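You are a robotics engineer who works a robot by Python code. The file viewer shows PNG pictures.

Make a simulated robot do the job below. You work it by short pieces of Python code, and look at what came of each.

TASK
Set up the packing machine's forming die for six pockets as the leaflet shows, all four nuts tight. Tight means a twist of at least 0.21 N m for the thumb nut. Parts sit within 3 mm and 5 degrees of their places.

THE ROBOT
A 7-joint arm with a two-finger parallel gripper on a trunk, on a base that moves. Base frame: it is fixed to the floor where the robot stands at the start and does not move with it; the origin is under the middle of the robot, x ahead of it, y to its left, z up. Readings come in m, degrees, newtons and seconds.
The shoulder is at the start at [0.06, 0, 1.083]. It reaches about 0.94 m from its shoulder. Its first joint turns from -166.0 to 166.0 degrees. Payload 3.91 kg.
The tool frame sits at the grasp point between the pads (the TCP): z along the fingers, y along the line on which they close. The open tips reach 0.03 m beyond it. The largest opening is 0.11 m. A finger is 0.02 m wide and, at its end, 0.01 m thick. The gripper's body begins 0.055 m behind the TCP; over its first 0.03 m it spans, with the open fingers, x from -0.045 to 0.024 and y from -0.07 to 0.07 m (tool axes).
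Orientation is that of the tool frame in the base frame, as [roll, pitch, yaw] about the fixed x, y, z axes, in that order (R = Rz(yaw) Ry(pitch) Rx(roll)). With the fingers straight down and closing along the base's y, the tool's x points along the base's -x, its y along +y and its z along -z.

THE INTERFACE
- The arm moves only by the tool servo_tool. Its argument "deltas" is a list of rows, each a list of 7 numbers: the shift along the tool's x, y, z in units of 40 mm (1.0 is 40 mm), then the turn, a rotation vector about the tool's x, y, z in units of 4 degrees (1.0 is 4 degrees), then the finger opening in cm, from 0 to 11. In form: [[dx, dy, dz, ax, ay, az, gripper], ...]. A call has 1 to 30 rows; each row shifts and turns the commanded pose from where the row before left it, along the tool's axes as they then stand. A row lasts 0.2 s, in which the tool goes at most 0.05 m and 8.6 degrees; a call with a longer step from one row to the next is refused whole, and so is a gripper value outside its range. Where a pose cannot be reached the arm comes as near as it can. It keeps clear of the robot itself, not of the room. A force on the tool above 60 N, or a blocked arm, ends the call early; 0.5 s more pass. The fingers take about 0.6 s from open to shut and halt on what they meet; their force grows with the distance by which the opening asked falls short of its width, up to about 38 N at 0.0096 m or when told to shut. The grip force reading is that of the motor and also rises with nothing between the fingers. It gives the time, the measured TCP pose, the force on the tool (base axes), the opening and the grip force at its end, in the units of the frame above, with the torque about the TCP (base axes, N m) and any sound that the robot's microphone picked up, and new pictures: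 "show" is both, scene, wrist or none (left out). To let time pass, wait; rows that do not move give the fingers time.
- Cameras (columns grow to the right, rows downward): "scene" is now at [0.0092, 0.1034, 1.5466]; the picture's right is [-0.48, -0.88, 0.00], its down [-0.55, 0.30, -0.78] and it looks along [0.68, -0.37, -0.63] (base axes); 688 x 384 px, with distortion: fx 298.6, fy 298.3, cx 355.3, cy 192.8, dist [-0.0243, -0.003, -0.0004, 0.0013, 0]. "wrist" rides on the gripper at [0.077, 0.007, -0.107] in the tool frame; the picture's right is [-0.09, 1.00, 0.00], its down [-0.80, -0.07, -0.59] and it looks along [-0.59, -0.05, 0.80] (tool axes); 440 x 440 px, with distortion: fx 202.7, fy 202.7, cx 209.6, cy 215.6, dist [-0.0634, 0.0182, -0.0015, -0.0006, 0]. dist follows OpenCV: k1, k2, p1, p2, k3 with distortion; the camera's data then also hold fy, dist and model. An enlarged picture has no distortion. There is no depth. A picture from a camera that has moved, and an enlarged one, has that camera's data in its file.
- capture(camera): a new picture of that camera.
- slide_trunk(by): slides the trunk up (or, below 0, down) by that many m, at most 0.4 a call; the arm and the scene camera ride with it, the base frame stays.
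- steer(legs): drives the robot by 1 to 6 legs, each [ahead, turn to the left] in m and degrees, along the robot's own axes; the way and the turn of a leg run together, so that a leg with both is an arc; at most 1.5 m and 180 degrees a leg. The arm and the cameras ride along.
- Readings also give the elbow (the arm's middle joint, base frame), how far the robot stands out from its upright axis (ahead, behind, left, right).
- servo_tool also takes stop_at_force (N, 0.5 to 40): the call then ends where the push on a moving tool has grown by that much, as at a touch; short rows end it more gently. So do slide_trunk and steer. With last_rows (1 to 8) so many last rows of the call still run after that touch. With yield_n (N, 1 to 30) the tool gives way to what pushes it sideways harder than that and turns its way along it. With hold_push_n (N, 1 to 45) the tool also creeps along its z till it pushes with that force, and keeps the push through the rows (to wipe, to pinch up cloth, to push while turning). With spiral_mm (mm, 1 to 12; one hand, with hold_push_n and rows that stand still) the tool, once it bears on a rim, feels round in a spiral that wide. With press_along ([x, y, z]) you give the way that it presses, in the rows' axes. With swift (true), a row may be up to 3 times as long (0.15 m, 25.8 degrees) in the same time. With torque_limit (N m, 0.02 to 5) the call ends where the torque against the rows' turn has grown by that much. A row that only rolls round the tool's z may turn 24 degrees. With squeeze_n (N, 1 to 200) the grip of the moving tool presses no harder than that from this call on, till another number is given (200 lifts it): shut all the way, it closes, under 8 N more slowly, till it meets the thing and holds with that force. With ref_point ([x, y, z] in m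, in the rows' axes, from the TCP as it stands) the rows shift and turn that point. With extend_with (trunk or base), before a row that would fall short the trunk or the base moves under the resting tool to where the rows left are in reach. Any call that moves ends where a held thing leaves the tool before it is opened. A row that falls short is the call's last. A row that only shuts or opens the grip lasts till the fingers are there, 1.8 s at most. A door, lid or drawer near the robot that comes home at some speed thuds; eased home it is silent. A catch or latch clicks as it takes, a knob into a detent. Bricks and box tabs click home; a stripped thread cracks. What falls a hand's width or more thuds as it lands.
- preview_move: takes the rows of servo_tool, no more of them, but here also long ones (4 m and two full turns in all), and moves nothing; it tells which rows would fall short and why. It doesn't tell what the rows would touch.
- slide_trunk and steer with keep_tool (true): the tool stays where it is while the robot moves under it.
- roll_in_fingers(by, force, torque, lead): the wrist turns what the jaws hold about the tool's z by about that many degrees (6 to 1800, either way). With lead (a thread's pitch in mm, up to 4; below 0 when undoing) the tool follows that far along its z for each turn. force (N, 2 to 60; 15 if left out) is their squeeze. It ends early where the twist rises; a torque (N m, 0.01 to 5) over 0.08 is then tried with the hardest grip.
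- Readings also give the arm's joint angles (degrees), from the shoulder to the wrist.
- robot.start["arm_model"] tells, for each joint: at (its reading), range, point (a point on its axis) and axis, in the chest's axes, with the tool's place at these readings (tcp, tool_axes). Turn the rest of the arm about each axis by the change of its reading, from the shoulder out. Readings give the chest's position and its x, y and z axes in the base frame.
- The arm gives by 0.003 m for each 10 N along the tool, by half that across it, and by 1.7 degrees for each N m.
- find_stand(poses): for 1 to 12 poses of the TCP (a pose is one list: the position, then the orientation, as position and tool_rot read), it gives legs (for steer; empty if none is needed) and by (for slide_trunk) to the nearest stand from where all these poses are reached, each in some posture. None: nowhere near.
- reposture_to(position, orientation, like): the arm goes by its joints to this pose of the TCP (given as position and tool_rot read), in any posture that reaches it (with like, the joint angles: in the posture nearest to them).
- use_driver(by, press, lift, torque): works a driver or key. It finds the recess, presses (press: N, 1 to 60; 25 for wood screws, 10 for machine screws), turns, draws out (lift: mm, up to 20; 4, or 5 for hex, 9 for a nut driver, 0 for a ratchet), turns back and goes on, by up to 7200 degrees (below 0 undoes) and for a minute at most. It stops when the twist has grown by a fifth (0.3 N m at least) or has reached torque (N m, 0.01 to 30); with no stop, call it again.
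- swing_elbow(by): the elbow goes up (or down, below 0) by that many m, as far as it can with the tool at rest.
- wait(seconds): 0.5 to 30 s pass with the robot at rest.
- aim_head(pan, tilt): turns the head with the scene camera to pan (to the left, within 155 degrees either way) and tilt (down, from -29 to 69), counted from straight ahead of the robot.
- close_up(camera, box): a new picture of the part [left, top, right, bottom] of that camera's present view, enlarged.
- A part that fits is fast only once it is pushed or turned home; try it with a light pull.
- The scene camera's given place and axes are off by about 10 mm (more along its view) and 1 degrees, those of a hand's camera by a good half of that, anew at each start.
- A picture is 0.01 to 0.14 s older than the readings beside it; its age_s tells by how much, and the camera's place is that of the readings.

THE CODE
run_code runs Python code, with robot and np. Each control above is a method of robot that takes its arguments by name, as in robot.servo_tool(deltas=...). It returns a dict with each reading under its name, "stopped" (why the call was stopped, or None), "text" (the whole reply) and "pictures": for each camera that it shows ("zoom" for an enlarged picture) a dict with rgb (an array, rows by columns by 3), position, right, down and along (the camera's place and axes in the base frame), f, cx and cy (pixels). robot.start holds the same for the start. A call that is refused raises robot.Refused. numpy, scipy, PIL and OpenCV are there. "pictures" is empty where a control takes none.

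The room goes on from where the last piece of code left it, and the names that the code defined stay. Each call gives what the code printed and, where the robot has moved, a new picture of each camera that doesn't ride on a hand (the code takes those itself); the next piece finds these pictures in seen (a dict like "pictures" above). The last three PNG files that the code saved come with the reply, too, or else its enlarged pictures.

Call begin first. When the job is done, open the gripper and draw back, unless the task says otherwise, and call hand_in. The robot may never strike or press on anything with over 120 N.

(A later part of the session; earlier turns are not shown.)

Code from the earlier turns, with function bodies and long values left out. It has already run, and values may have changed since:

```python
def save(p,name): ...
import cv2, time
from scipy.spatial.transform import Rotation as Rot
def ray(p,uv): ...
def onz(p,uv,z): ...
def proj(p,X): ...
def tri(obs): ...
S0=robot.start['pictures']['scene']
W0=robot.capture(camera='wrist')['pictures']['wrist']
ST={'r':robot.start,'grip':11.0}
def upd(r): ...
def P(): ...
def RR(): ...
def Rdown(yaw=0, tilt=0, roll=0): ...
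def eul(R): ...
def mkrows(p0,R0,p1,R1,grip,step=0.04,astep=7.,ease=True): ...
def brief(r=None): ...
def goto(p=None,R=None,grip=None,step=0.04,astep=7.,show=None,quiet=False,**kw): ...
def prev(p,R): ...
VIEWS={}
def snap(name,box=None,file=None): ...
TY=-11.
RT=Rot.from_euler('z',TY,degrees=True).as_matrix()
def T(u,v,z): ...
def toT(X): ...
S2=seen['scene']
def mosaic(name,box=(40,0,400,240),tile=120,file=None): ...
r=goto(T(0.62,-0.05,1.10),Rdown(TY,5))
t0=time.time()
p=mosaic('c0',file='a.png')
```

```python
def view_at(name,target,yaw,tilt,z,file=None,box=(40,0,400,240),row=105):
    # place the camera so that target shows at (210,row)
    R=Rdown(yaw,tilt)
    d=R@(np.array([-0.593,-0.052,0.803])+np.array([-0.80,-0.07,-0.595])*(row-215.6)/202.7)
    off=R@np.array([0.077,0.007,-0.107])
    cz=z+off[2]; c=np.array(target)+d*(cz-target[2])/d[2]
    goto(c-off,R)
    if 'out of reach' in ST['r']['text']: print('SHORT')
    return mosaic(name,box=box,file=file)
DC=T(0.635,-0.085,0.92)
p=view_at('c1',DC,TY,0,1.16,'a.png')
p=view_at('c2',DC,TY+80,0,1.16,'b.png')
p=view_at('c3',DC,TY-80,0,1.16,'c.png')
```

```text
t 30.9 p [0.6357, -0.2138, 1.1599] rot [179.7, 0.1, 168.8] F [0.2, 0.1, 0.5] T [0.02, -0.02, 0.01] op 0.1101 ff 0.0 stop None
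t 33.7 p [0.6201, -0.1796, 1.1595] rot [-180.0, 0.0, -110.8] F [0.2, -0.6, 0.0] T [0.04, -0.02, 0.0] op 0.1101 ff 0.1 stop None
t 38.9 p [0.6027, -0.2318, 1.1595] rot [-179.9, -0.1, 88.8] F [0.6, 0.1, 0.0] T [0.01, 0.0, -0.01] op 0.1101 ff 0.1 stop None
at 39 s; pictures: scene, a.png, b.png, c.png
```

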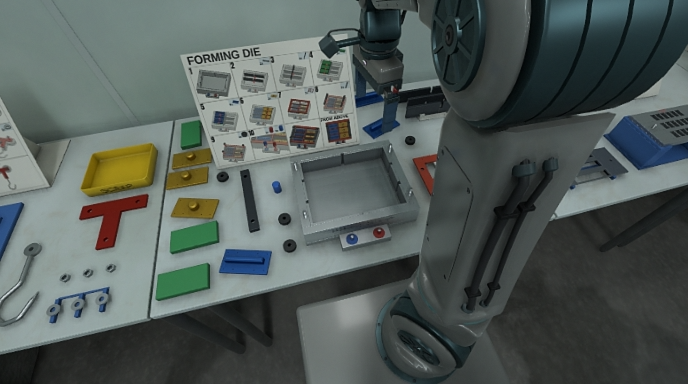

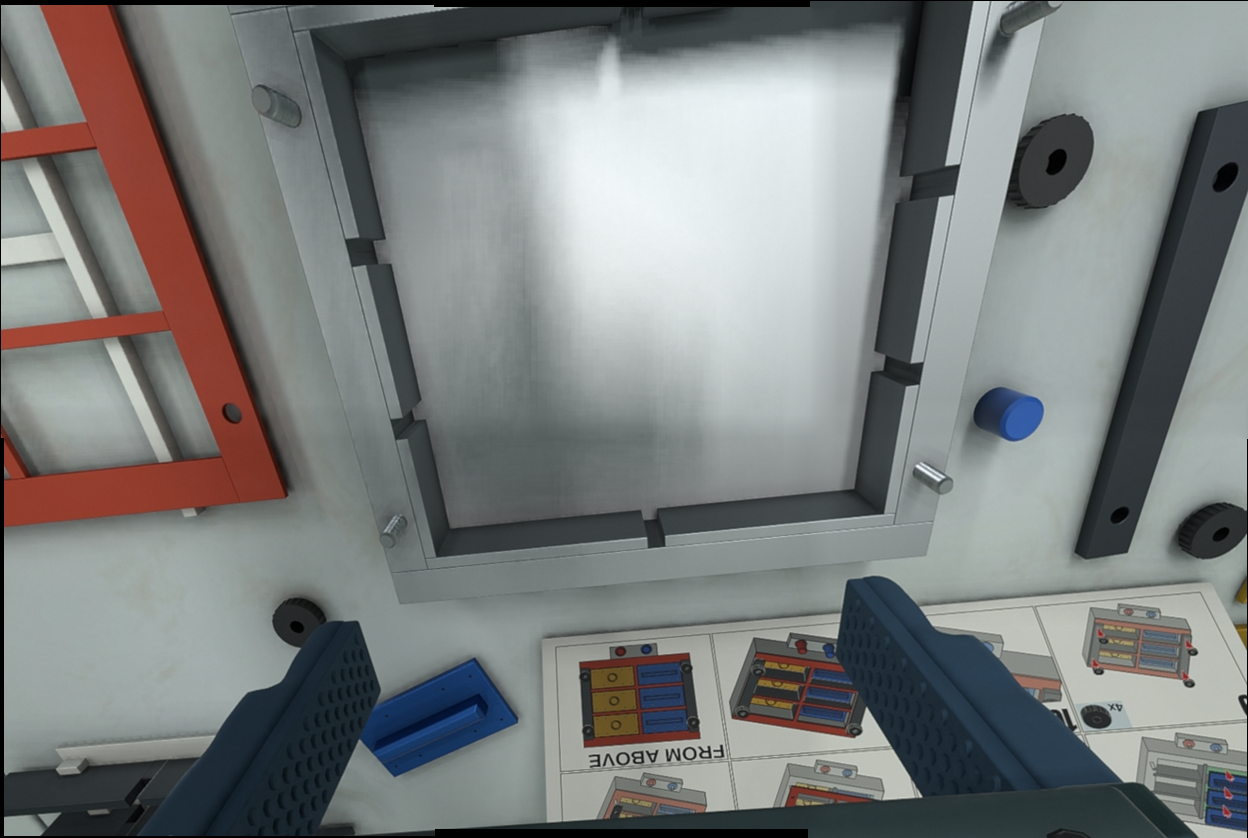

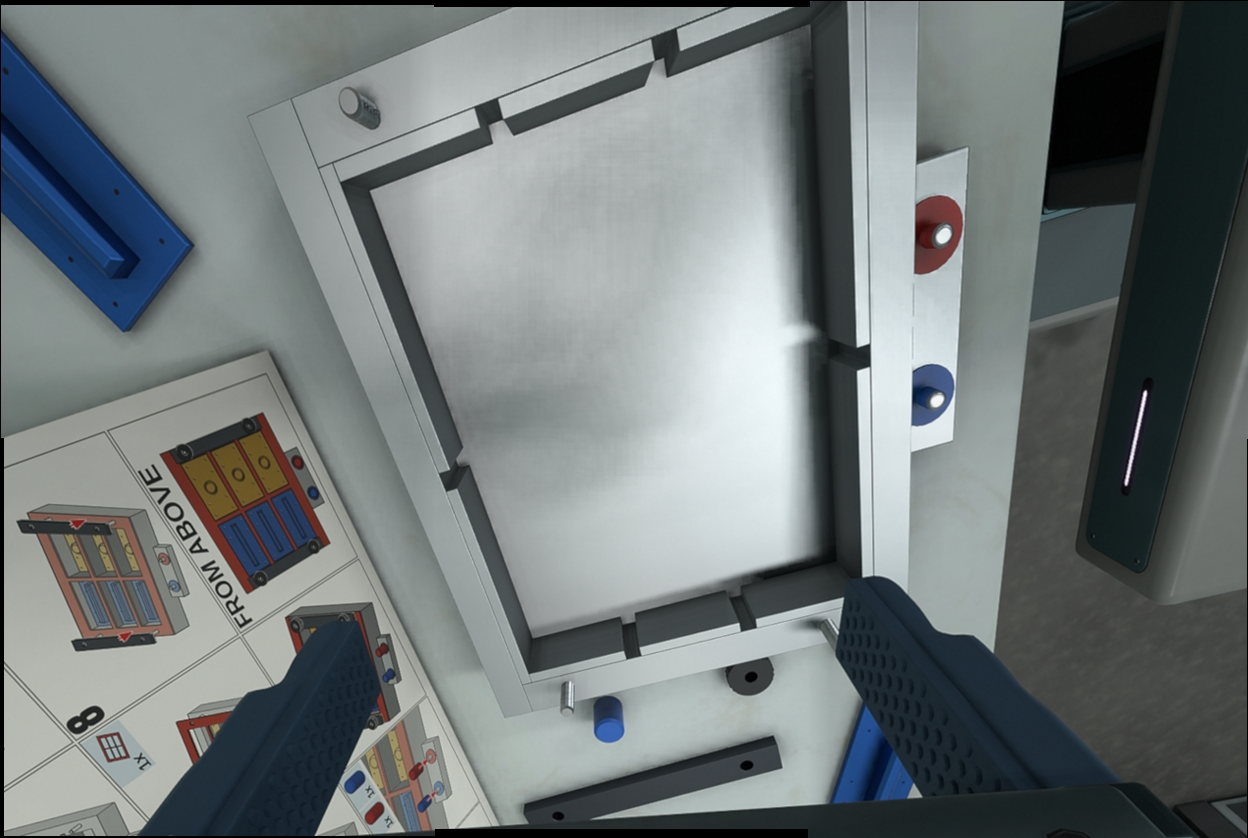

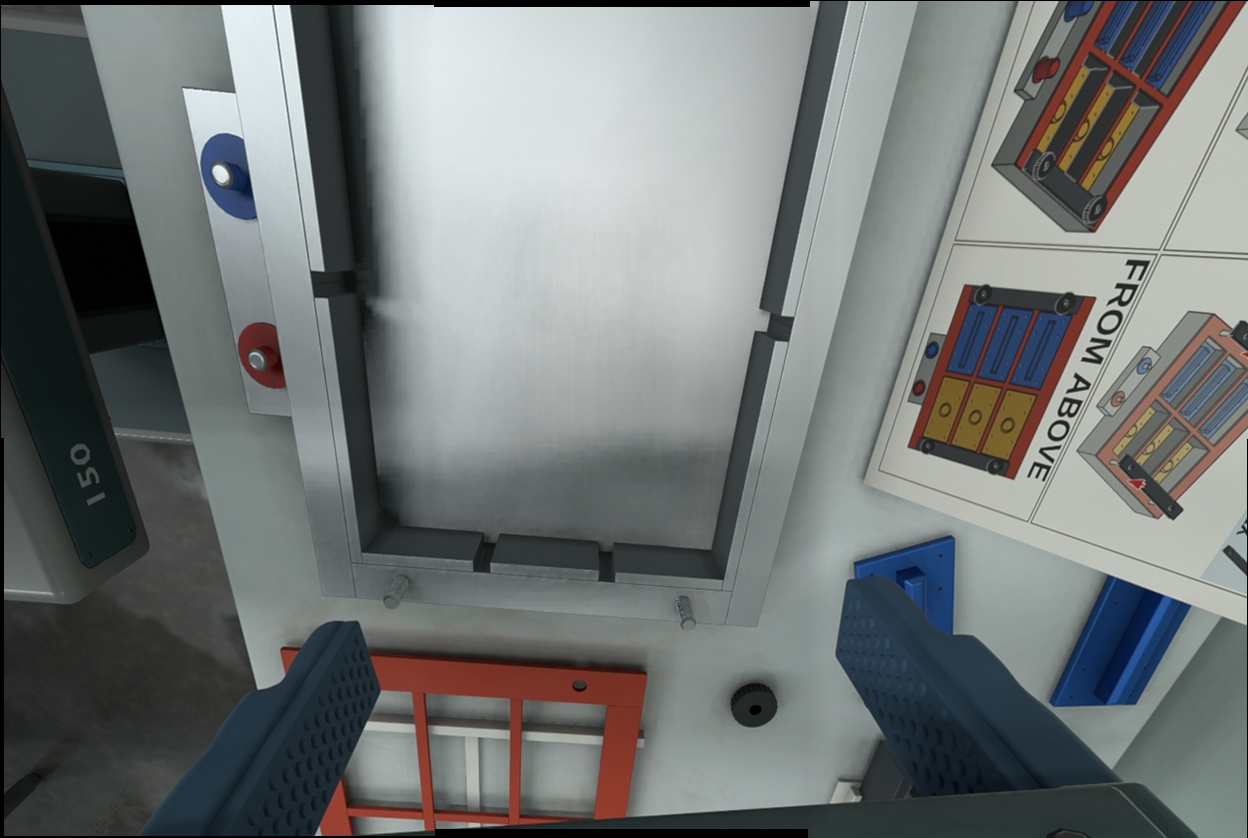

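```python
p=view_at('c4',DC,TY-30,25,1.12,'a.png',row=120)
p=view_at('c5',DC,TY+40,25,1.12,'b.png',row=120)
p=view_at('c6',T(0.60,-0.085,0.92),TY+150,0,1.14,'c.png',row=120)
```

```text
t 41.2 p [0.5474, -0.1534, 1.121] rot [-179.8, 25.4, 139.1] F [0.3, 0.0, -0.5] T [0.0, 0.01, 0.03] op 0.1101 ff 0.1 stop None
t 43.9 p [0.5376, -0.2447, 1.1176] rot [179.6, 25.2, -150.9] F [0.4, -0.8, -0.3] T [0.05, -0.01, -0.01] op 0.1101 ff 0.1 stop None
t 47.8 p [0.5658, -0.1901, 1.1408] rot [-180.0, 0.1, -41.2] F [0.6, 0.0, -0.6] T [0.01, -0.04, -0.03] op 0.1101 ff 0.1 stop None
at 48 s; pictures: scene, a.png, b.png, c.png
```

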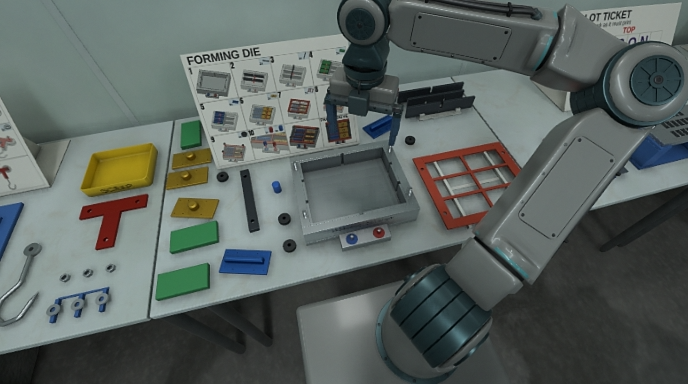

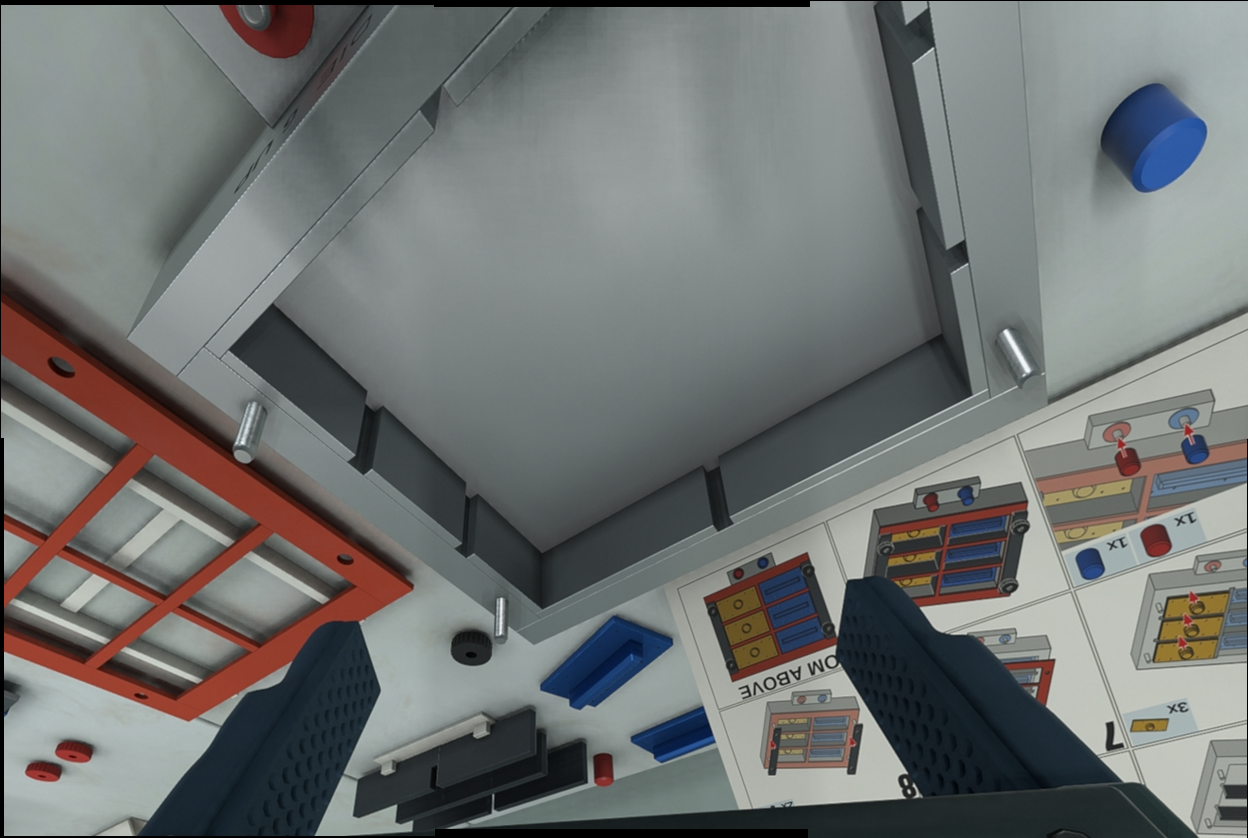

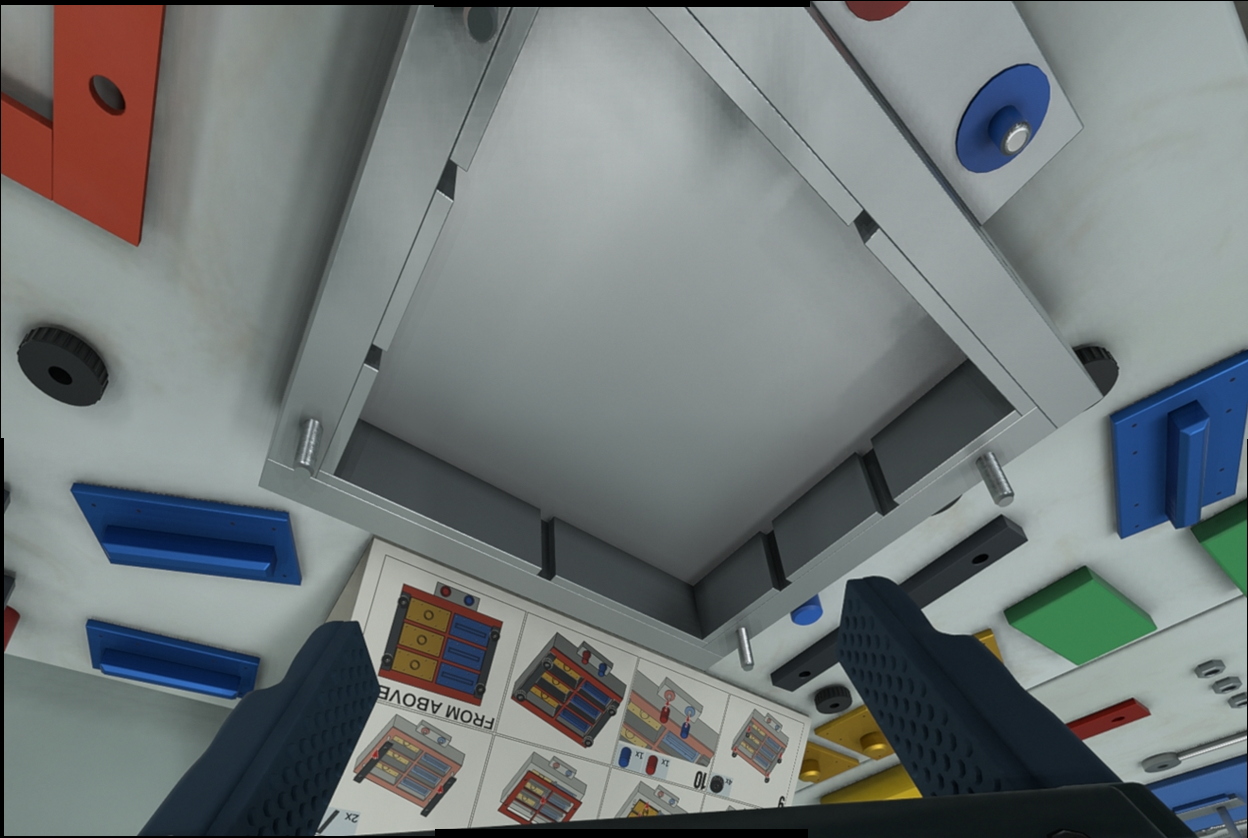

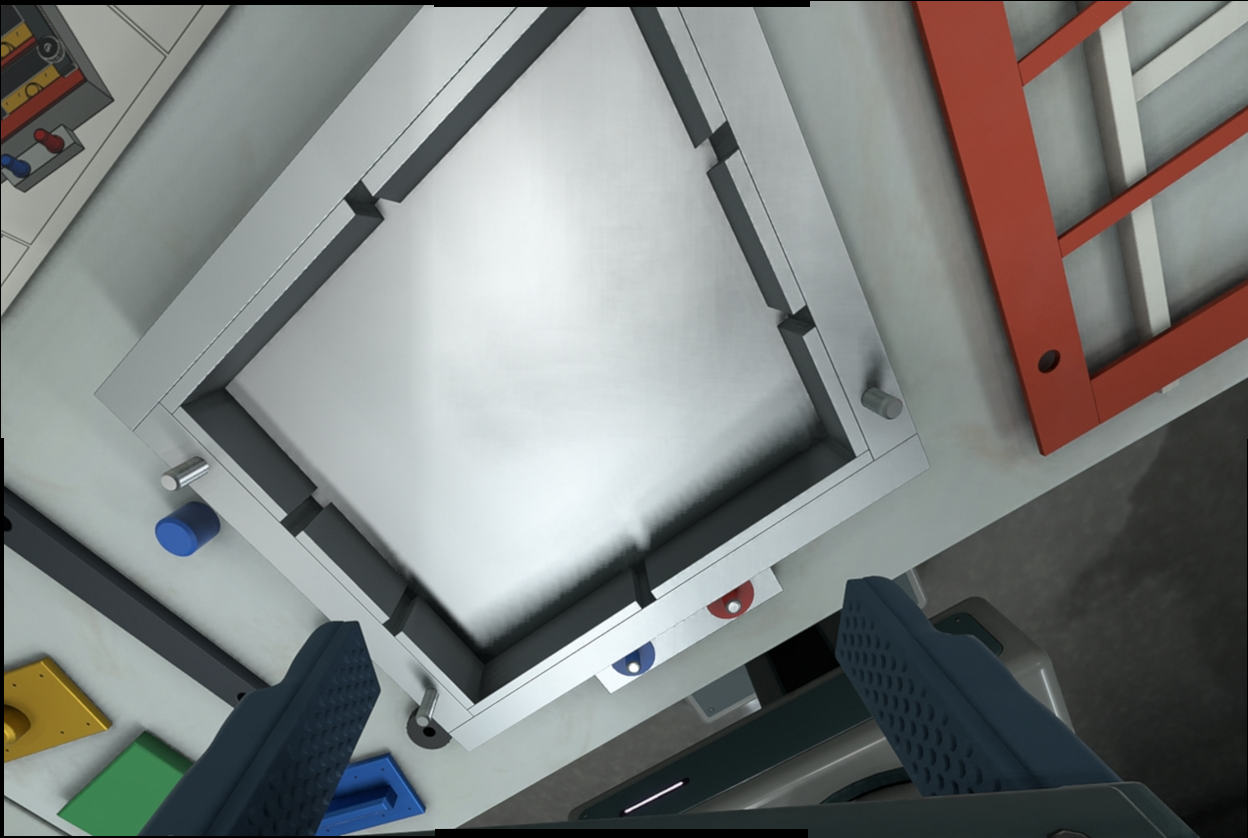

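```python
from scipy.optimize import least_squares
OBS={
'c0':dict(iFR=(134,124),iFL=(936,17),iBL=(831,619),sFR=(73,223),sFL=(1016,104),RFf=(209,350),RFb=(220,378),RBf=(284,531),RBb=(291,550),LFf=(909,271),LFb=(903,304),LBf=(869,474),LBb=(865,495),Fr=(502,44),Fl=(535,39),Br=(578,651),Bl=(595,650),cap=(984,510),nL1=(1028,240),nL2=(1197,615),nR=(219,705),fhB=(119,503),fcB=(191,584),bhF=(1221,255),bhB=(1090,597),lc=(481,711)),
'c1':dict(iFR=(311,30),iBR=(436,557),iBL=(883,514),sFR=(262,99),sBR=(388,539),sBL=(944,485),RFf=(345,239),RFb=(352,265),RBf=(391,419),RBb=(396,439),LFf=(960,165),LFb=(953,195),LBf=(923,363),LBb=(919,385),Br=(648,548),Bl=(665,546),cap=(1021,417),nL1=(1056,161),nL2=(1221,534),nR=(297,627),fhB=(232,412),fcB=(286,496),bhF=(1226,176),bhB=(1120,515),oBR=(400,604),oBL=(927,555),lc=(543,638)),
'c2':dict(iBR=(341,181),iBL=(530,673),sBR=(349,101),sBL=(567,711),RBb=(475,107),RBf=(498,98),RFb=(651,38),RFf=(677,28),Br=(441,474),Bl=(447,490),Fr=(870,344),Fl=(870,367),LBb=(626,658),LBf=(641,655),LFb=(741,631),LFf=(756,627),oBR=(248,116),oBL=(506,717),cap=(609,729),nL1=(751,677),bhF=(747,765),bhB=(558,816),pR=(943,235),pB=(936,400),lc=(268,351)),
'c3':dict(iFR=(362,552),iBR=(723,580),sFR=(391,602),sBR=(688,624),Fl=(311,271),Fr=(314,297),Bl=(794,317),Br=(789,342),RFf=(474,572),RFb=(490,573),RBf=(598,581),RBb=(614,582),oFR=(322,596),oBR=(757,627),pB=(221,174),pR=(257,359),nR=(755,709),fhB=(579,685),fcB=(647,673),lc=(865,484)),
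'c4':dict(iFR=(229,350),iBR=(541,609),iBL=(972,394),sFR=(242,456),sBR=(501,639),sBL=(1029,380),oFR=(128,336),oBR=(531,644),oBL=(1046,403),cap=(1171,154),nR=(471,653),fhB=(345,559),fhF=(61,367),fcB=(413,586),Br=(717,531),Bl=(733,523)),
'c5':dict(iBR=(334,475),iBL=(703,639),iFL=(1015,410),sBR=(303,470),sBL=(747,666),sFL=(1005,500),oBR=(259,486),oFL=(1103,396),pB=(1016,137),nR=(60,374),fhB=(107,94),fcB=(138,245),bhF=(981,558),bhB=(803,674),nL2=(833,701),lc=(373,536)),
'c6':dict(iBL=(180,406),iFR=(856,457),iFL=(475,704),sBL=(168,482),sFR=(892,408),sFL=(422,723),oBL=(94,393),oFR=(929,466),oFL=(469,751),cap=(176,536),pR=(734,606),pB=(634,666),fhF=(1049,361),Bl=(344,197),Br=(361,180),RBb=(726,121),RBf=(738,149),RFb=(806,305),RFf=(816,326),LBb=(281,522),LBf=(297,537),LFb=(385,623),LFf=(397,636),Fl=(642,609),Fr=(656,600))}
names=sorted({k for o in OBS.values() for k in o})
X0=np.array([tri([(VIEWS[v],o[n]) for v,o in OBS.items() if n in o])[0] for n in names])
def camM(p):
    M=np.array([p['right'],p['down'],p['along']],float).T
    U,_,Vt=np.linalg.svd(M); return U@Vt
def corr(p,c):
    M=camM(p); q=dict(p); q['position']=np.array(p['position'])+M@c[:3]; M2=M@Rot.from_rotvec(c[3:6]).as_matrix()
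    q['right'],q['down'],q['along']=M2.T; return q
def pj(p,X):
    c=(np.array(X,float).reshape(-1,3)-p['position'])@np.array([p['right'],p['down'],p['along']]).T
    return c[:,:2]/c[:,2:]*p['f']+[p['cx'],p['cy']]
def res(x,pv=False):
    X=x[6:6+3*len(names)].reshape(-1,3); out=[]
    for i,(v,o) in enumerate(OBS.items()):
        q=corr(VIEWS[v],x[:6])
        if pv:
            d=x[6+3*len(names)+6*i:][:6]; q=corr(q,d); out.append(np.r_[d[:3]/0.0004,d[3:]/0.001]*0.6)
        out.append((pj(q,X[[names.index(n) for n in o]])-np.array(list(o.values()))).ravel())
    return np.concatenate(out)
x0=np.r_[np.zeros(6),X0.ravel()]
print('before',np.sqrt(np.mean(res(x0)**2)))
s=least_squares(res,x0,loss='soft_l1',x_scale=0.001); print('after',np.sqrt(np.mean(res(s.x)**2)),s.x[:3]*1000,np.degrees(s.x[3:6]))
s2=least_squares(res,np.r_[s.x,np.zeros(6*len(OBS))],loss='soft_l1',x_scale=0.001,args=(True,)); print('per view',np.sqrt(np.mean(res(s2.x,True)**2)),s2.x[:3]*1000,np.degrees(s2.x[3:6]))
print(s2.x[6+3*len(names):].reshape(-1,6)*[1000,1000,1000,57.3,57.3,57.3])
PT=dict(zip(names,s.x[6:].reshape(-1,3)))
for n in names: print(n,toT(PT[n])*1000)
```

```text
before 6.396974226823573
after 1.0766877118762617 [-3.2452  4.9307 -1.5716] [-0.4787  0.0684  0.2733]
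per view 0.6368673331117195 [-3.7208  6.6936 -2.5501] [-0.3528  0.3097  0.0108]
[[-0.1792 -0.0542  0.4628  0.0841  0.006  -0.0193]
 [-0.061  -0.1478  0.3973  0.0003 -0.0028  0.0217]
 [ 0.1839  0.6117 -0.6328 -0.0191 -0.0982  0.1856]
 [-0.1222 -1.119   0.1999  0.0496  0.0148 -0.062 ]
 [ 0.1437  0.1511 -0.0572 -0.1073  0.0319 -0.0464]
 [-0.1146  0.0446 -0.1631 -0.0331  0.0025  0.0253]
 [ 0.153   0.1309 -0.2555  0.014   0.0182 -0.0182]]
Bl [717.7989 -55.8151 939.7611]
Br [717.5092 -64.3017 940.3711]
Fl [515.2569 -55.8136 938.6442]
Fr [515.47   -64.9424 939.7739]
LBb [653.7548  60.0044 939.7734]
LBf [644.7849  59.4052 940.8591]
LFb [587.5592  59.3199 940.3431]
LFf [578.6592  60.1925 939.2353]
RBb [ 654.0772 -179.8761  941.0653]
RBf [ 645.3652 -179.7802  941.1855]
RFb [ 588.0185 -180.3306  939.8204]
RFf [ 579.2809 -180.5848  939.1655]
bhB [740.8491 208.6867 895.8642]
bhF [591.4692 197.2776 894.8425]
cap [680.5897 129.7515 908.0105]
fcB [ 685.446  -259.873   898.1684]
fhB [ 641.5536 -271.7818  899.1184]
fhF [ 491.644  -272.3799  897.8401]
iBL [711.28    54.656  939.9584]
iBR [ 711.3515 -173.9697  941.3732]
iFL [521.3088  53.6933 940.9855]
iFR [ 521.7195 -174.3127  939.9143]
lc [ 793.072  -131.9935  886.251 ]
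nL1 [579.6998 120.674  895.7548]
nL2 [760.9893 277.5403 890.4374]
nR [ 764.3538 -283.6042  896.1079]
oBL [735.7074  80.4966 938.9944]
oBR [ 735.6414 -199.3933  941.0676]
oFL [497.2693  80.4258 939.3335]
oFR [ 497.7212 -200.2813  938.3523]
pB [477.3547 -27.8688 918.3065]
pR [477.4035 -93.9617 917.8567]
sBL [691.4199  68.2605 966.8559]
sBR [ 692.0192 -188.1474  967.1862]
sFL [540.6569  68.1994 968.2035]
sFR [ 541.4249 -188.9153  967.486 ]
at 48 s; pictures: none, as the robot has not moved
```

```python
L=[]
for n,p in VIEWS.items():
    M=camM(p); Mt=p['R'].T@M; off=p['R'].T@(p['position']-p['tcp']); L.append((Mt,off))
Mn=Rot.from_matrix([m for m,o in L]).mean().as_matrix(); on=np.mean([o for m,o in L],0)
print(Mn.T,on)
for (n,p),(m,o) in zip(VIEWS.items(),L): print(n,np.degrees(Rot.from_matrix(m@Mn.T).as_rotvec()).round(2),((o-on)*1000).round(2))
am=robot.start['arm_model']; Ra=np.array(am['tool_axes']).T
print((Ra.T@camM(W0)).T, Ra.T@(W0['position']-np.array(am['tcp'])-[0.0003,0.0001,1.0824]))
for c in (np.zeros(6),s.x[:6],s2.x[:6]):
    q=dict(VIEWS['c1']); q['position']=on; q['right'],q['down'],q['along']=Mn.T; q=corr(q,c)
    for uv,y in [((358,622),-0.055),((380,692),-0.055),((847,581),0.055),((836,653),0.055)]:
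        d=ray(q,uv)[0]; print((q['position']+d*(y-q['position'][1])/d[1])*1000,end=' ')
    print()
cv2.imwrite('a.png',cv2.resize(VIEWS['c1']['rgb'][540:800,200:1000,::-1],None,fx=1.8,fy=1.8,interpolation=cv2.INTER_CUBIC))
```

```text
[[-0.0879  0.9961 -0.0003]
 [-0.8015 -0.0709 -0.5938]
 [-0.5915 -0.052   0.8046]] [ 0.0764  0.0064 -0.1067]
w1 [-0.1   0.16 -0.03] [-0.67  1.34 -0.58]
w1z [-0.1   0.16 -0.03] [-0.67  1.34 -0.58]
w2 [-0.09  0.11 -0.  ] [-0.07 -0.83  1.8 ]
w2z [-0.09  0.11 -0.  ] [-0.07 -0.83  1.8 ]
w3 [ 0.15 -0.04  0.01] [-0.62  0.77 -0.5 ]
w3z [ 0.15 -0.04  0.01] [-0.62  0.77 -0.5 ]
w4 [-0.04 -0.17 -0.07] [1.04 0.29 0.52]
w5 [-0.09 -0.1   0.04] [ 1.15 -1.39  0.05]
w5z [-0.09 -0.1   0.04] [ 1.15 -1.39  0.05]
c0 [ 0.03 -0.17  0.05] [-0.48 -0.12  0.12]
c1 [ 0.17 -0.   -0.16] [ 1.08 -0.23 -0.57]
c2 [ 0.   -0.01  0.06] [ 0.35  0.48 -0.17]
c3 [ 0.02 -0.07 -0.04] [-0.43  1.11 -1.15]
c4 [0.04 0.09 0.01] [-0.36  0.06  0.42]
c5 [ 0.06  0.05 -0.06] [-1.89 -1.26  0.2 ]
c6 [-0.02  0.04  0.18] [ 1.09 -0.12 -0.9 ]
[[-0.0869  0.9962 -0.0004]
 [-0.8005 -0.0701 -0.5952]
 [-0.593  -0.0514  0.8036]] [ 0.0767  0.0056 -0.1068]
[ 10.2602 -55.      37.7547] [ -9.5052 -55.      37.3195] [17.9954 55.     21.2976] [ 1.1956 55.     21.2023] 
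[ 10.0569 -55.      25.4721] [ -8.5625 -55.      24.7576] [ 9.9693 55.     25.0524] [-8.0528 55.     24.9435] 
[  9.2405 -55.      23.727 ] [ -9.5319 -55.      23.3244] [ 9.7397 55.     23.4166] [-8.1246 55.     23.0576]
at 48 s; pictures: a.png
```

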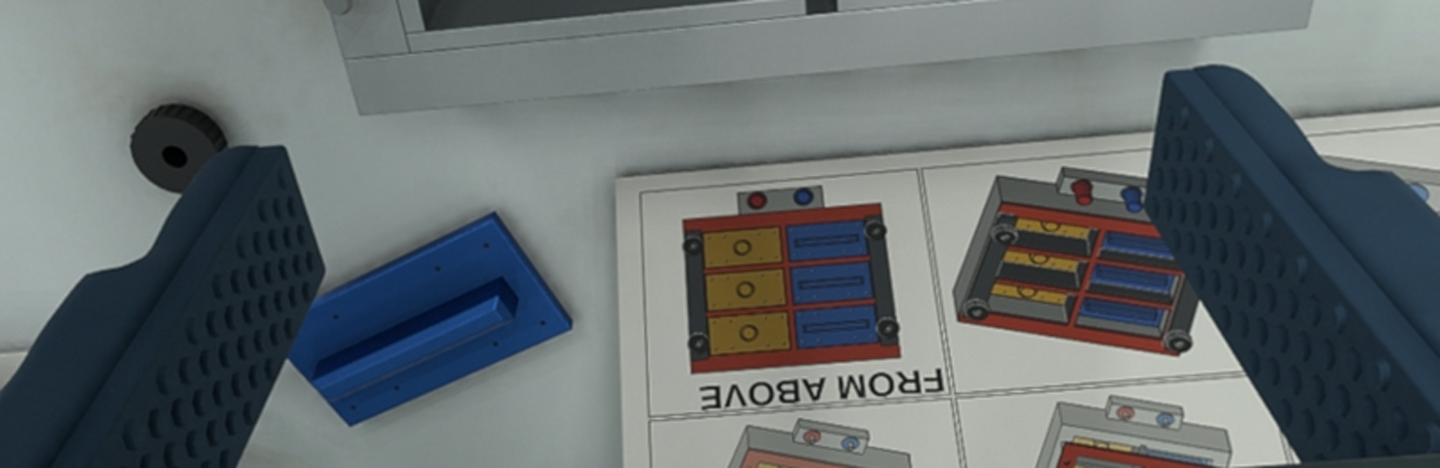

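```python
goto(T(0.62,-0.06,1.12),Rdown(TY))
rec=[]
def gray(p): return cv2.cvtColor(p['rgb'],cv2.COLOR_RGB2GRAY).astype(np.float32)
box=[250,60,370,180]
ref=robot.close_up(camera='wrist',box=box)['pictures']['zoom']
for i in range(8):
    d=[[0.5,0,0],[0,0.5,0],[0,0,-0.5],[-0.5,0,0]][i%4]
    robot.servo_tool(deltas=[[*d,0,0,0,11]])
    r=upd(robot.servo_tool(deltas=[[-d[0],-d[1],-d[2],0,0,0,11]]))
    z=robot.close_up(camera='wrist',box=box)['pictures']['zoom']
    sh,_=cv2.phaseCorrelate(gray(ref),gray(z),cv2.createHanningWindow((440,440),cv2.CV_32F))
    M=camM(z); Rt=M@Mn.T; tp=z['position']-Rt@on
    print(r['t'],np.round(sh,2),(toT(P())*1000).round(1),r['tool_rot'],'|',(toT(tp)*1000).round(1),np.round(eul(Rt),2),r['joint angles'])
print(ref['f'])
```

```text
t 52.8 p [0.5972, -0.1764, 1.1212] rot [-179.6, 0.1, 168.8] F [-0.1, -0.2, 0.4] T [-0.03, -0.01, 0.03] op 0.1101 ff 0.1 stop None
54.2 [2.24 0.29] [ 618.6  -60.7 1122.8] [-179.6, 0.0, 168.9] | [ 618.   -60.1 1122.4] [-179.71   -0.09  168.94] [-112.2, -13.9, -97.0, 115.8, -15.8, 63.6, 22.4]
55.5 [0.05 0.3 ] [ 619.7  -59.7 1121. ] [-179.6, 0.0, 169.2] | [ 621.3  -59.2 1120.6] [-179.69    0.09  169.09] [-112.4, -14.1, -96.9, 115.9, -16.1, 63.3, 22.8]
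56.8 [-0.25  2.06] [ 619.6  -58.6 1121.1] [-179.6, 0.0, 169.2] | [ 620.1  -58.  1120.4] [-179.67   -0.03  169.11] [-112.4, -14.1, -96.9, 116.0, -16.0, 63.4, 22.8]
58.0 [-1.59  1.8 ] [ 620.   -60.4 1120.7] [-179.7, 0.0, 169.1] | [ 619.2  -58.5 1122. ] [-179.71    0.08  169.08] [-112.3, -13.2, -97.5, 116.1, -15.1, 63.0, 21.7]
59.4 [3.04 2.89] [ 619.4  -60.4 1120.2] [-179.7, -0.1, 169.1] | [ 619.2  -59.8 1120.3] [-179.59   -0.03  169.03] [-112.7, -12.8, -98.2, 116.1, -14.6, 63.0, 21.1]
60.8 [2.21 1.76] [ 620.1  -58.1 1119.5] [-179.6, 0.0, 169.0] | [ 618.6  -60.1 1121.1] [-179.62    0.05  168.91] [-112.7, -12.4, -98.5, 116.1, -14.1, 62.9, 20.7]
62.0 [2.57 0.  ] [ 621.   -60.  1119.6] [-179.7, 0.0, 169.0] | [ 620.3  -58.2 1121.6] [-179.64    0.07  168.99] [-113.2, -12.8, -98.8, 115.9, -14.6, 63.0, 21.1]
63.3 [2.65 0.76] [ 618.9  -60.6 1121.5] [-179.5, -0.1, 169.2] | [ 618.9  -60.6 1121.9] [-179.61   -0.05  169.03] [-112.4, -12.6, -98.1, 116.0, -14.4, 63.0, 20.9]
693.6
at 63 s; pictures: scene, 120_zoom.png, 123_zoom.png, 126_zoom.png
```

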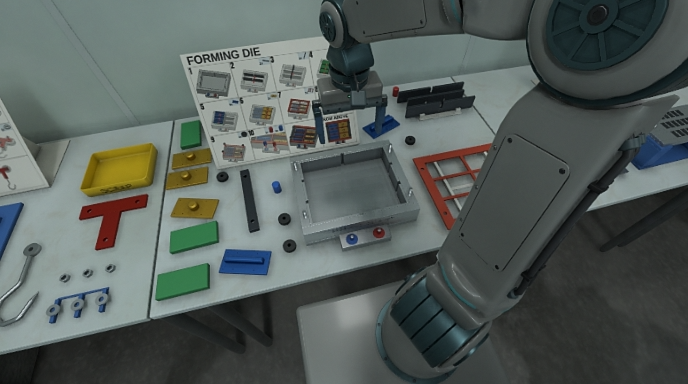

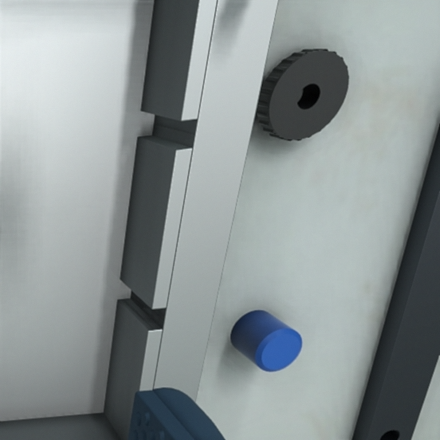

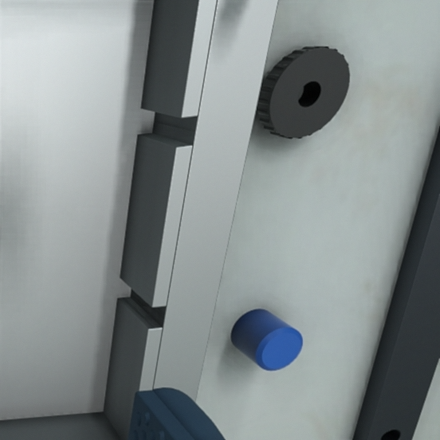

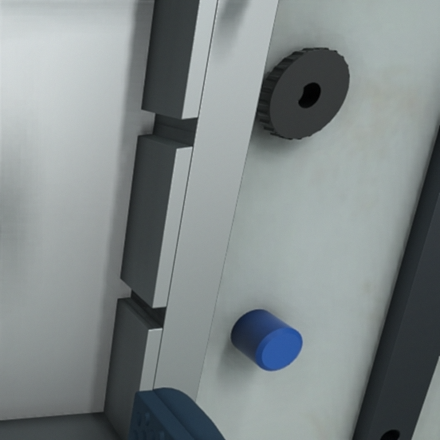

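```python
CMD={'p':P(),'R':RR()}
def fuse(r,p=None,R=None,w=0.3):
    upd(r)
    bad=r['stopped'] or 'out of reach' in r['text'] or p is None
    if bad or np.linalg.norm(P()-p)>0.006:
        CMD['p'],CMD['R']=P(),RR()
    else:
        if np.linalg.norm(r['contact_force'])>4: w=0
        CMD['p']=p+w*(P()-p); CMD['R']=R@Rot.from_rotvec(w*Rot.from_matrix(R.T@RR()).as_rotvec()).as_matrix()
    return r
STD=('t:','position:','tool_rot:','contact_force:','torque:','opening:','finger_force:','joint angles:','elbow:','joints allow','trunk travel','robot x','stands out','chest ','head pan')
def brief(r=None):
    r=r or ST['r']; R=RT.T@RR()@np.diag([-1.,1,-1]); e=Rot.from_matrix(R).as_euler('xyz',degrees=True)
    print('t',r['t'],'uvz',(toT(r['position'])*1000).round(1),'rot',e.round(1),'F',toT(r['contact_force']).round(1),'T',toT(r['torque']).round(2),'op',round(r['opening']*1000,1),'ff',r['finger_force'],*[l for l in r['text'].split('\n') if not l.startswith(STD)])
def goto(p=None,R=None,grip=None,step=0.04,astep=7.,quiet=False,hold=0,**kw):
    p=CMD['p'].copy() if p is None else np.array(p,float); R=CMD['R'].copy() if R is None else R
    if grip is not None: ST['grip']=grip
    rows=mkrows(CMD['p'],CMD['R'],p,R,ST['grip'],step,astep)+[[0,0,0,0,0,0,ST['grip']]]*hold
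    for i in range(0,len(rows),30):
        r=robot.servo_tool(deltas=rows[i:i+30],**kw)
        if r['stopped'] or 'out of reach' in r['text']: break
    fuse(r,p,R)
    if not quiet or r['stopped'] or 'out of reach' in r['text']: brief(r)
    return r
def rel(du=0,dv=0,dz=0,**kw): return goto(CMD['p']+T(du,dv,dz),**kw)
def grip(g,n=1,**kw):
    ST['grip']=g; r=robot.servo_tool(deltas=[[0,0,0,0,0,0,g]]*n,**kw); fuse(r,CMD['p'],CMD['R'],0.15); brief(r); return r
def prev(p,R):
    rows=mkrows(CMD['p'],CMD['R'],p,R,ST['grip'],0.08,15,False)[:30]
    r=robot.preview_move(deltas=rows); print(r['text']); return r
goto(T(0.6165,-0.06,1.0),Rdown(TY),grip=2)
goto(T(0.6165,-0.06,0.945),Rdown(TY),hold=3)
r=goto(T(0.6165,-0.06,0.905),step=0.003,stop_at_force=3); print(r['text'])
r=upd(robot.wait(seconds=0.5)); brief()
snap('t1',None,'a.png')
rel(dz=0.01)
r=rel(dz=-0.02,step=0.0015,stop_at_force=3)
rel(dz=0.08)
```

```text
t 64.8 uvz [615.9 -58.5 998.7] rot [-0.   0.  -0.1] F [-0.9 -0.6  0.9] T [ 0.02 -0.01  0.  ] op 19.7 ff 0.1
t 66.0 uvz [617.2 -57.9 942.9] rot [-0.   0.  -0.1] F [0.3 0.6 0.1] T [ 0.02 -0.03  0.  ] op 19.7 ff 0.1 mean force: [0.18, 0.02, -0.19]
t 68.5 uvz [616.6 -57.7 924.2] rot [-0.  0. -0.] F [-0.3 -0.2  2. ] T [-0.01 -0.    0.  ] op 19.6 ff 0.7 stopped in row 10: the force on the tool changed by as much as was asked; the commanded pose now lies on the row's line, as far along as the tool got
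t: 68.5
position: [0.5943, -0.1743, 0.9242]
tool_rot: [-180.0, 0.0, 169.0]
contact_force: [-0.3, -0.1, 2.0]
torque: [-0.01, 0.0, 0.0]
opening: 0.0196
finger_force: 0.7
joint angles: [-139.3, -35.6, -123.7, 129.4, -48.7, 40.0, 51.2]
elbow: [0.3871, -0.31, 1.3805]
joints allow a turn about the tool's z of: [140.0, -240.0]
trunk travel left (down, up): [-0.529, 0.081]
robot x, y, heading: [0.1547, -0.1322, -10.7]
stands out: [0.496, 0.25, 0.258, 0.258]
chest position: [0.1585, -0.1336, 1.0832]
chest axes: [[0.9821, -0.1881, 0.0], [0.1881, 0.9821, 0.0], [0.0, 0.0, 1.0]]
head pan, tilt: [-15.0, 55.0]
stopped in row 10: the force on the tool changed by as much as was asked; the commanded pose now lies on the row's line, as far along as the tool got
t 69.0 uvz [616.6 -57.7 924.2] rot [-0.  0. -0.] F [ 0.3 -0.5  0.4] T [0.01 0.01 0.03] op 19.3 ff 0.1 mean force: [0.21, -0.05, 0.42]
t 69.7 uvz [618.3 -58.8 933.9] rot [-0.  0. -0.] F [ 0.5 -0.3  0.5] T [ 0.01 -0.04 -0.02] op 19.3 ff 0.1
t 72.2 uvz [617.6 -59.4 924.3] rot [-0.  0. -0.] F [0.3 0.5 0.6] T [ 0.01  0.   -0.02] op 19.3 ff 0.1 stopped in row 10: the force on the tool changed by as much as was asked; the commanded pose now lies on the row's line, as far along as the tool got
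t 73.2 uvz [ 615.2  -60.5 1001.3] rot [-0.  -0.1 -0.1] F [ 0.5 -0.4  1.1] T [-0.01  0.03 -0.02] op 19.3 ff 0.1
at 73 s; pictures: scene, a.png
```

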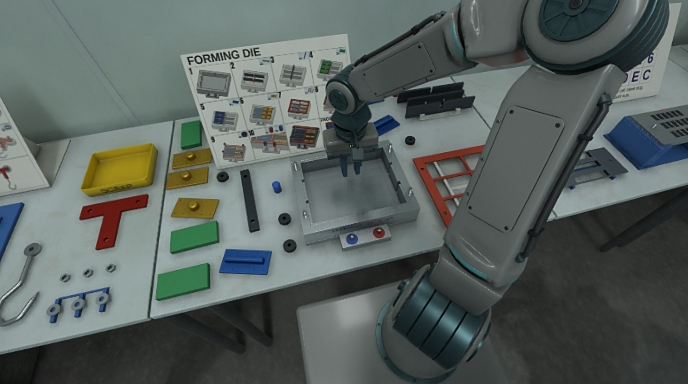

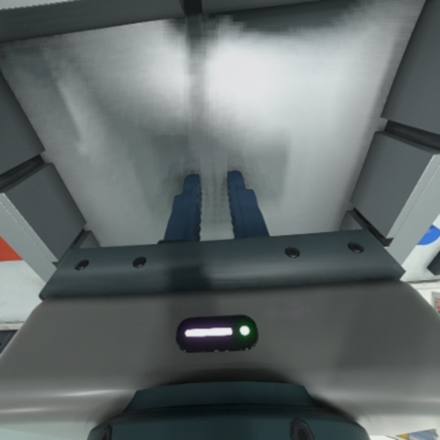

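```python
OBS['c0'].update(gFR=(199,128),gBL=(805,575),gBR=(371,613)); OBS['c1'].update(gBR=(450,527),gBL=(855,489)); OBS['c2'].update(gBR=(371,190),gBL=(533,638))
OBS['c4'].update(gFR=(272,303),gBR=(542,552),gBL=(941,335)); OBS['c5'].update(gBL=(693,585)); OBS['c6'].update(gBL=(226,387))
names=sorted({k for o in OBS.values() for k in o})
X0=np.array([tri([(VIEWS[v],o[n]) for v,o in OBS.items() if n in o])[0] for n in names])
on=np.array([0.0765,0.0064,-0.1067]); Mn=Rot.from_matrix([Mn,Ra.T@camM(W0)]).mean([3,1]).as_matrix()
# average camera pose with the TCP reading (two noisy copies)
def avgcam(p):
    q=dict(p); M=camM(p); Rt=Rot.from_matrix([M@Mn.T,p['R']]).mean([2,1]).as_matrix()
    tp=0.5*(p['position']-M@Mn.T@on+p['tcp']); q['position']=tp+Rt@on; q['right'],q['down'],q['along']=(Rt@Mn).T; q['tcp']=tp;q['R']=Rt; return q
VA={v:avgcam(VIEWS[v]) for v in OBS}
def fing(c):
    q=dict(VIEWS['c1']); q['position']=on; q['right'],q['down'],q['along']=Mn.T; q=corr(q,c); o=[]
    for uv,y in [((358,622),-0.055),((380,692),-0.055),((847,581),0.055),((836,653),0.055)]:
        d=ray(q,uv)[0]; o.append((q['position']+d*(y-q['position'][1])/d[1]))
    return np.array(o)
def res(x,con):
    X=x[6:6+3*len(names)].reshape(-1,3); out=[]
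    for i,(v,o) in enumerate(OBS.items()):
        q=corr(VA[v],x[:6]); d=x[6+3*len(names)+6*i:][:6]; q=corr(q,d); out.append(np.r_[d[:3]/0.0006,d[3:]/0.001]*0.7)
        out.append((pj(q,X[[names.index(n) for n in o]])-np.array(list(o.values()))).ravel())
    if con:
        F=fing(x[:6]); out.append([ (F[0,2]+F[1,2]-F[2,2]-F[3,2])/0.001,F[:,0].mean()/0.0007,(F[0,0]+F[1,0]-F[2,0]-F[3,0])/0.001])
    if con>1:
        out.append([(np.mean([X[names.index(n),2] for n in ('gFR','gBL','gBR')])-0.8945)/0.0003])
    return np.concatenate(out)
for con in (0,1,2):
    s=least_squares(res,np.r_[np.zeros(6),X0.ravel(),np.zeros(42)],x_scale=0.001,args=(con,))
    PT=dict(zip(names,s.x[6:6+3*len(names)].reshape(-1,3)))
    print(con,s.cost,s.x[:3]*1000,np.degrees(s.x[3:6]),'\n',(fing(s.x[:6])*1000).round(1).tolist(),[round(PT[n][2]*1000,1) for n in ('gFR','gBL','gBR','iFR','iBL')])
for n in names: print(n,(toT(PT[n])*1000).round(1),end='; ')
```

```text
0 124.06118627156873 [-3.8287  4.6074  0.0563] [-0.3658  0.2354  0.1382] 
 [[9.8, -55.0, 26.5], [-8.9, -55.0, 26.0], [9.5, 55.0, 27.3], [-8.5, 55.0, 27.0]] [np.float64(920.9), np.float64(896.2), np.float64(896.0), np.float64(939.9), np.float64(939.2)]
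1 124.47292206704279 [-3.4516  4.4383  0.6807] [-0.3616  0.1443  0.2328] 
 [[9.5, -55.0, 27.5], [-9.2, -55.0, 26.9], [9.3, 55.0, 27.5], [-8.7, 55.0, 27.3]] [np.float64(921.2), np.float64(896.5), np.float64(896.2), np.float64(940.1), np.float64(939.4)]
2 136.76477950144508 [-3.5717 -2.3097  9.197 ] [-0.3346  0.1723  0.2044] 
 [[9.9, -55.0, 38.4], [-8.8, -55.0, 37.8], [9.8, 55.0, 38.4], [-8.2, 55.0, 38.2]] [np.float64(910.9), np.float64(887.1), np.float64(886.1), np.float64(931.1), np.float64(930.2)]
Bl [717.  -55.5 930.1]; Br [716.7 -64.  930.8]; Fl [517.7 -56.  931.5]; Fr [517.9 -64.9 932.3]; LBb [653.6  58.1 930.7]; LBf [644.7  57.4 932. ]; LFb [588.5  57.3 931.6]; LFf [579.7  57.8 930.8]; RBb [ 654.6 -178.5  930.5]; RBf [ 645.9 -178.3  931. ]; RFb [ 589.3 -178.8  930.2]; RFf [ 580.7 -178.9  930.1]; bhB [740.5 206.9 884.8]; bhF [592.1 194.5 884.9]; cap [680.3 128.1 897.7]; fcB [ 686.1 -257.7  887.5]; fhB [ 642.6 -269.6  888.9]; fhF [ 494.4 -270.1  890.2]; gBL [710.8  52.9 887.1]; gBR [ 711.7 -172.6  886.1]; gFR [ 526.1 -161.6  910.9]; iBL [710.5  53.4 930.2]; iBR [ 711.  -172.4  931.5]; iFL [523.1  51.5 931.9]; iFR [ 524.1 -172.9  931.1]; lc [ 792.  -131.   876.3]; nL1 [580.6 118.3 886.5]; nL2 [759.9 274.4 880.2]; nR [ 764.2 -280.9  885.5]; oBL [734.5  79.2 929.4]; oBR [ 734.9 -197.7  931.3]; oFL [499.   77.9 930.3]; oFR [ 500.2 -198.9  930.1]; pB [479.4 -28.  908.5]; pR [479.3 -93.3 907.7]; sBL [691.1  67.  956.9]; sBR [ 691.9 -186.5  957.2]; sFL [542.3  65.8 958.7]; sFR [ 543.7 -186.9  958.4];
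at 73 s; pictures: none, as the robot has not moved
```

```python
for v in ('c0','c4'): OBS[v].pop('gFR')
names=sorted({k for o in OBS.values() for k in o})
X0=np.array([tri([(VIEWS[v],o[n]) for v,o in OBS.items() if n in o])[0] for n in names])
s=least_squares(res,np.r_[np.zeros(6),X0.ravel(),np.zeros(42)],x_scale=0.001,args=(1,),loss='soft_l1')
PT=dict(zip(names,s.x[6:6+3*len(names)].reshape(-1,3))); CAL=s.x[:6].copy()
print(s.cost,CAL[:3]*1000,np.degrees(CAL[3:]),(fing(CAL)*1000).round(1).tolist())
for n in names: print(n,(toT(PT[n])*1000).round(1),end='; ')
for i,v in enumerate(OBS): VIEWS['k'+v]=corr(corr(VA[v],CAL),s.x[6+3*len(names)+6*i:][:6])
def calib(p):
    q=avgcam(p)
    # blend in the filtered commanded pose
    if np.linalg.norm(q['tcp']-CMD['p'])<0.003:
        q['tcp']=0.7*q['tcp']+0.3*CMD['p']; q['R']=Rot.from_matrix([q['R'],CMD['R']]).mean([0.75,0.25]).as_matrix()
        q['position']=q['tcp']+q['R']@on; q['right'],q['down'],q['along']=(q['R']@Mn).T
    return corr(q,CAL)
def look(name,box=(40,0,400,240),tile=120,file=None):
    p=calib(mosaic(name,box,tile)); VIEWS[name]=p
    if file: save(p,file)
    return p
def ortho(p,z,ur,vr,s=4.,grid=10,file=None):
    # picture: up = +u, left = +v ; all in mm
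    us=np.arange(ur[1],ur[0],-1/s); vs=np.arange(vr[1],vr[0],-1/s)
    V,U=np.meshgrid(vs,us); X=np.stack([U,V,np.full_like(U,z)],-1).reshape(-1,3)/1000@RT.T
    m=pj(p,X).reshape(len(us),len(vs),2).astype(np.float32)
    im=cv2.remap(p['rgb'],m[...,0],m[...,1],cv2.INTER_CUBIC)
    im=(255*(im/255.)**0.75).astype(np.uint8)
    if grid:
        for u in np.arange(np.ceil(ur[0]/grid)*grid,ur[1],grid):
            y=int(round((ur[1]-u)*s)); cv2.line(im,(0,y),(8,y),(255,255,0),1)
            if u%(2*grid)==0: cv2.putText(im,'%d'%u,(10,y+4),0,0.4,(255,255,0),1)
        for v in np.arange(np.ceil(vr[0]/grid)*grid,vr[1],grid):
            x=int(round((vr[1]-v)*s)); cv2.line(im,(x,0),(x,8),(255,255,0),1)
            if v%(2*grid)==0: cv2.putText(im,'%d'%v,(x-14,20),0,0.4,(255,255,0),1)
    if file: save(im,file)
    return im
def uvz(p,uv,z): return (toT(onz(p,uv,z/1000))*1000).round(1)
def triT(*obs):
    X,e=tri([(VIEWS[v] if isinstance(v,str) else v,uv) for v,uv in obs]); return (toT(X)*1000).round(1),np.round(np.array(e)*1000,1)
def Tm(u,v,z): return T(u,v,z)/1000
goto(Tm(616,-60,1120),grip=11)
goto(Tm(780,-400,1080),Rdown(TY,10))
p=look('d1',file='a.png')
prev(Tm(860,-360,1060),Rdown(TY-60,10))
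```

```text
56.127030014101535 [-3.2862  5.0695 -0.0663] [-0.3389  0.0957  0.2128] [[9.4, -55.0, 26.6], [-9.2, -55.0, 26.0], [9.3, 55.0, 26.5], [-8.7, 55.0, 26.4]]
Bl [716.9 -55.5 939.9]; Br [716.6 -64.1 940.5]; Fl [515.9 -55.8 940.8]; Fr [516.1 -64.8 941.7]; LBb [653.   59.  940.5]; LBf [644.1  58.5 941.6]; LFb [587.5  58.5 941. ]; LFf [578.6  59.2 940. ]; RBb [ 653.8 -179.2  940.5]; RBf [ 645.  -179.1  940.9]; RFb [ 588.1 -179.6  940.1]; RFf [ 579.3 -179.7  940.1]; bhB [740.4 208.4 894.6]; bhF [591.2 196.8 894. ]; cap [679.8 128.8 907.9]; fcB [ 685.5 -259.3  896.9]; fhB [ 641.7 -271.3  898.2]; fhF [ 492.4 -271.5  898.8]; gBL [710.5  53.5 897.2]; gBR [ 710.9 -173.2  896.6]; iBL [710.3  54.2 940.1]; iBR [ 710.8 -173.3  941. ]; iFL [521.4  52.8 941. ]; iFR [ 522.3 -173.7  940.5]; lc [ 792.2 -131.5  885.5]; nL1 [579.5 120.  895.5]; nL2 [759.7 276.  890.1]; nR [ 764.1 -282.7  895. ]; oBL [734.4  80.  939.5]; oBR [ 735.  -198.8  940.7]; oFL [497.1  79.3 939.5]; oFR [ 498.4 -199.7  939.1]; pB [477.2 -27.5 917.5]; pR [477.2 -93.3 917. ]; sBL [690.7  67.8 967. ]; sBR [ 691.6 -187.5  966.8]; sFL [540.8  67.4 967.8]; sFR [ 542.  -187.9  968. ]; t 74.5 uvz [ 617.   -60.  1121.3] rot [-0.  -0.1 -0. ] F [-0.4 -1.  -0.5] T [-0.01 -0.03  0.  ] op 110.0 ff 0.0
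t 77.1 uvz [ 779.2 -402.2 1077. ] rot [ 0.3 -9.7 -0.2] F [0.8 0.2 0.3] T [ 0.04 -0.01  0.01] op 110.0 ff 0.1
every row is in reach
at 77 s; pictures: scene, a.png
```

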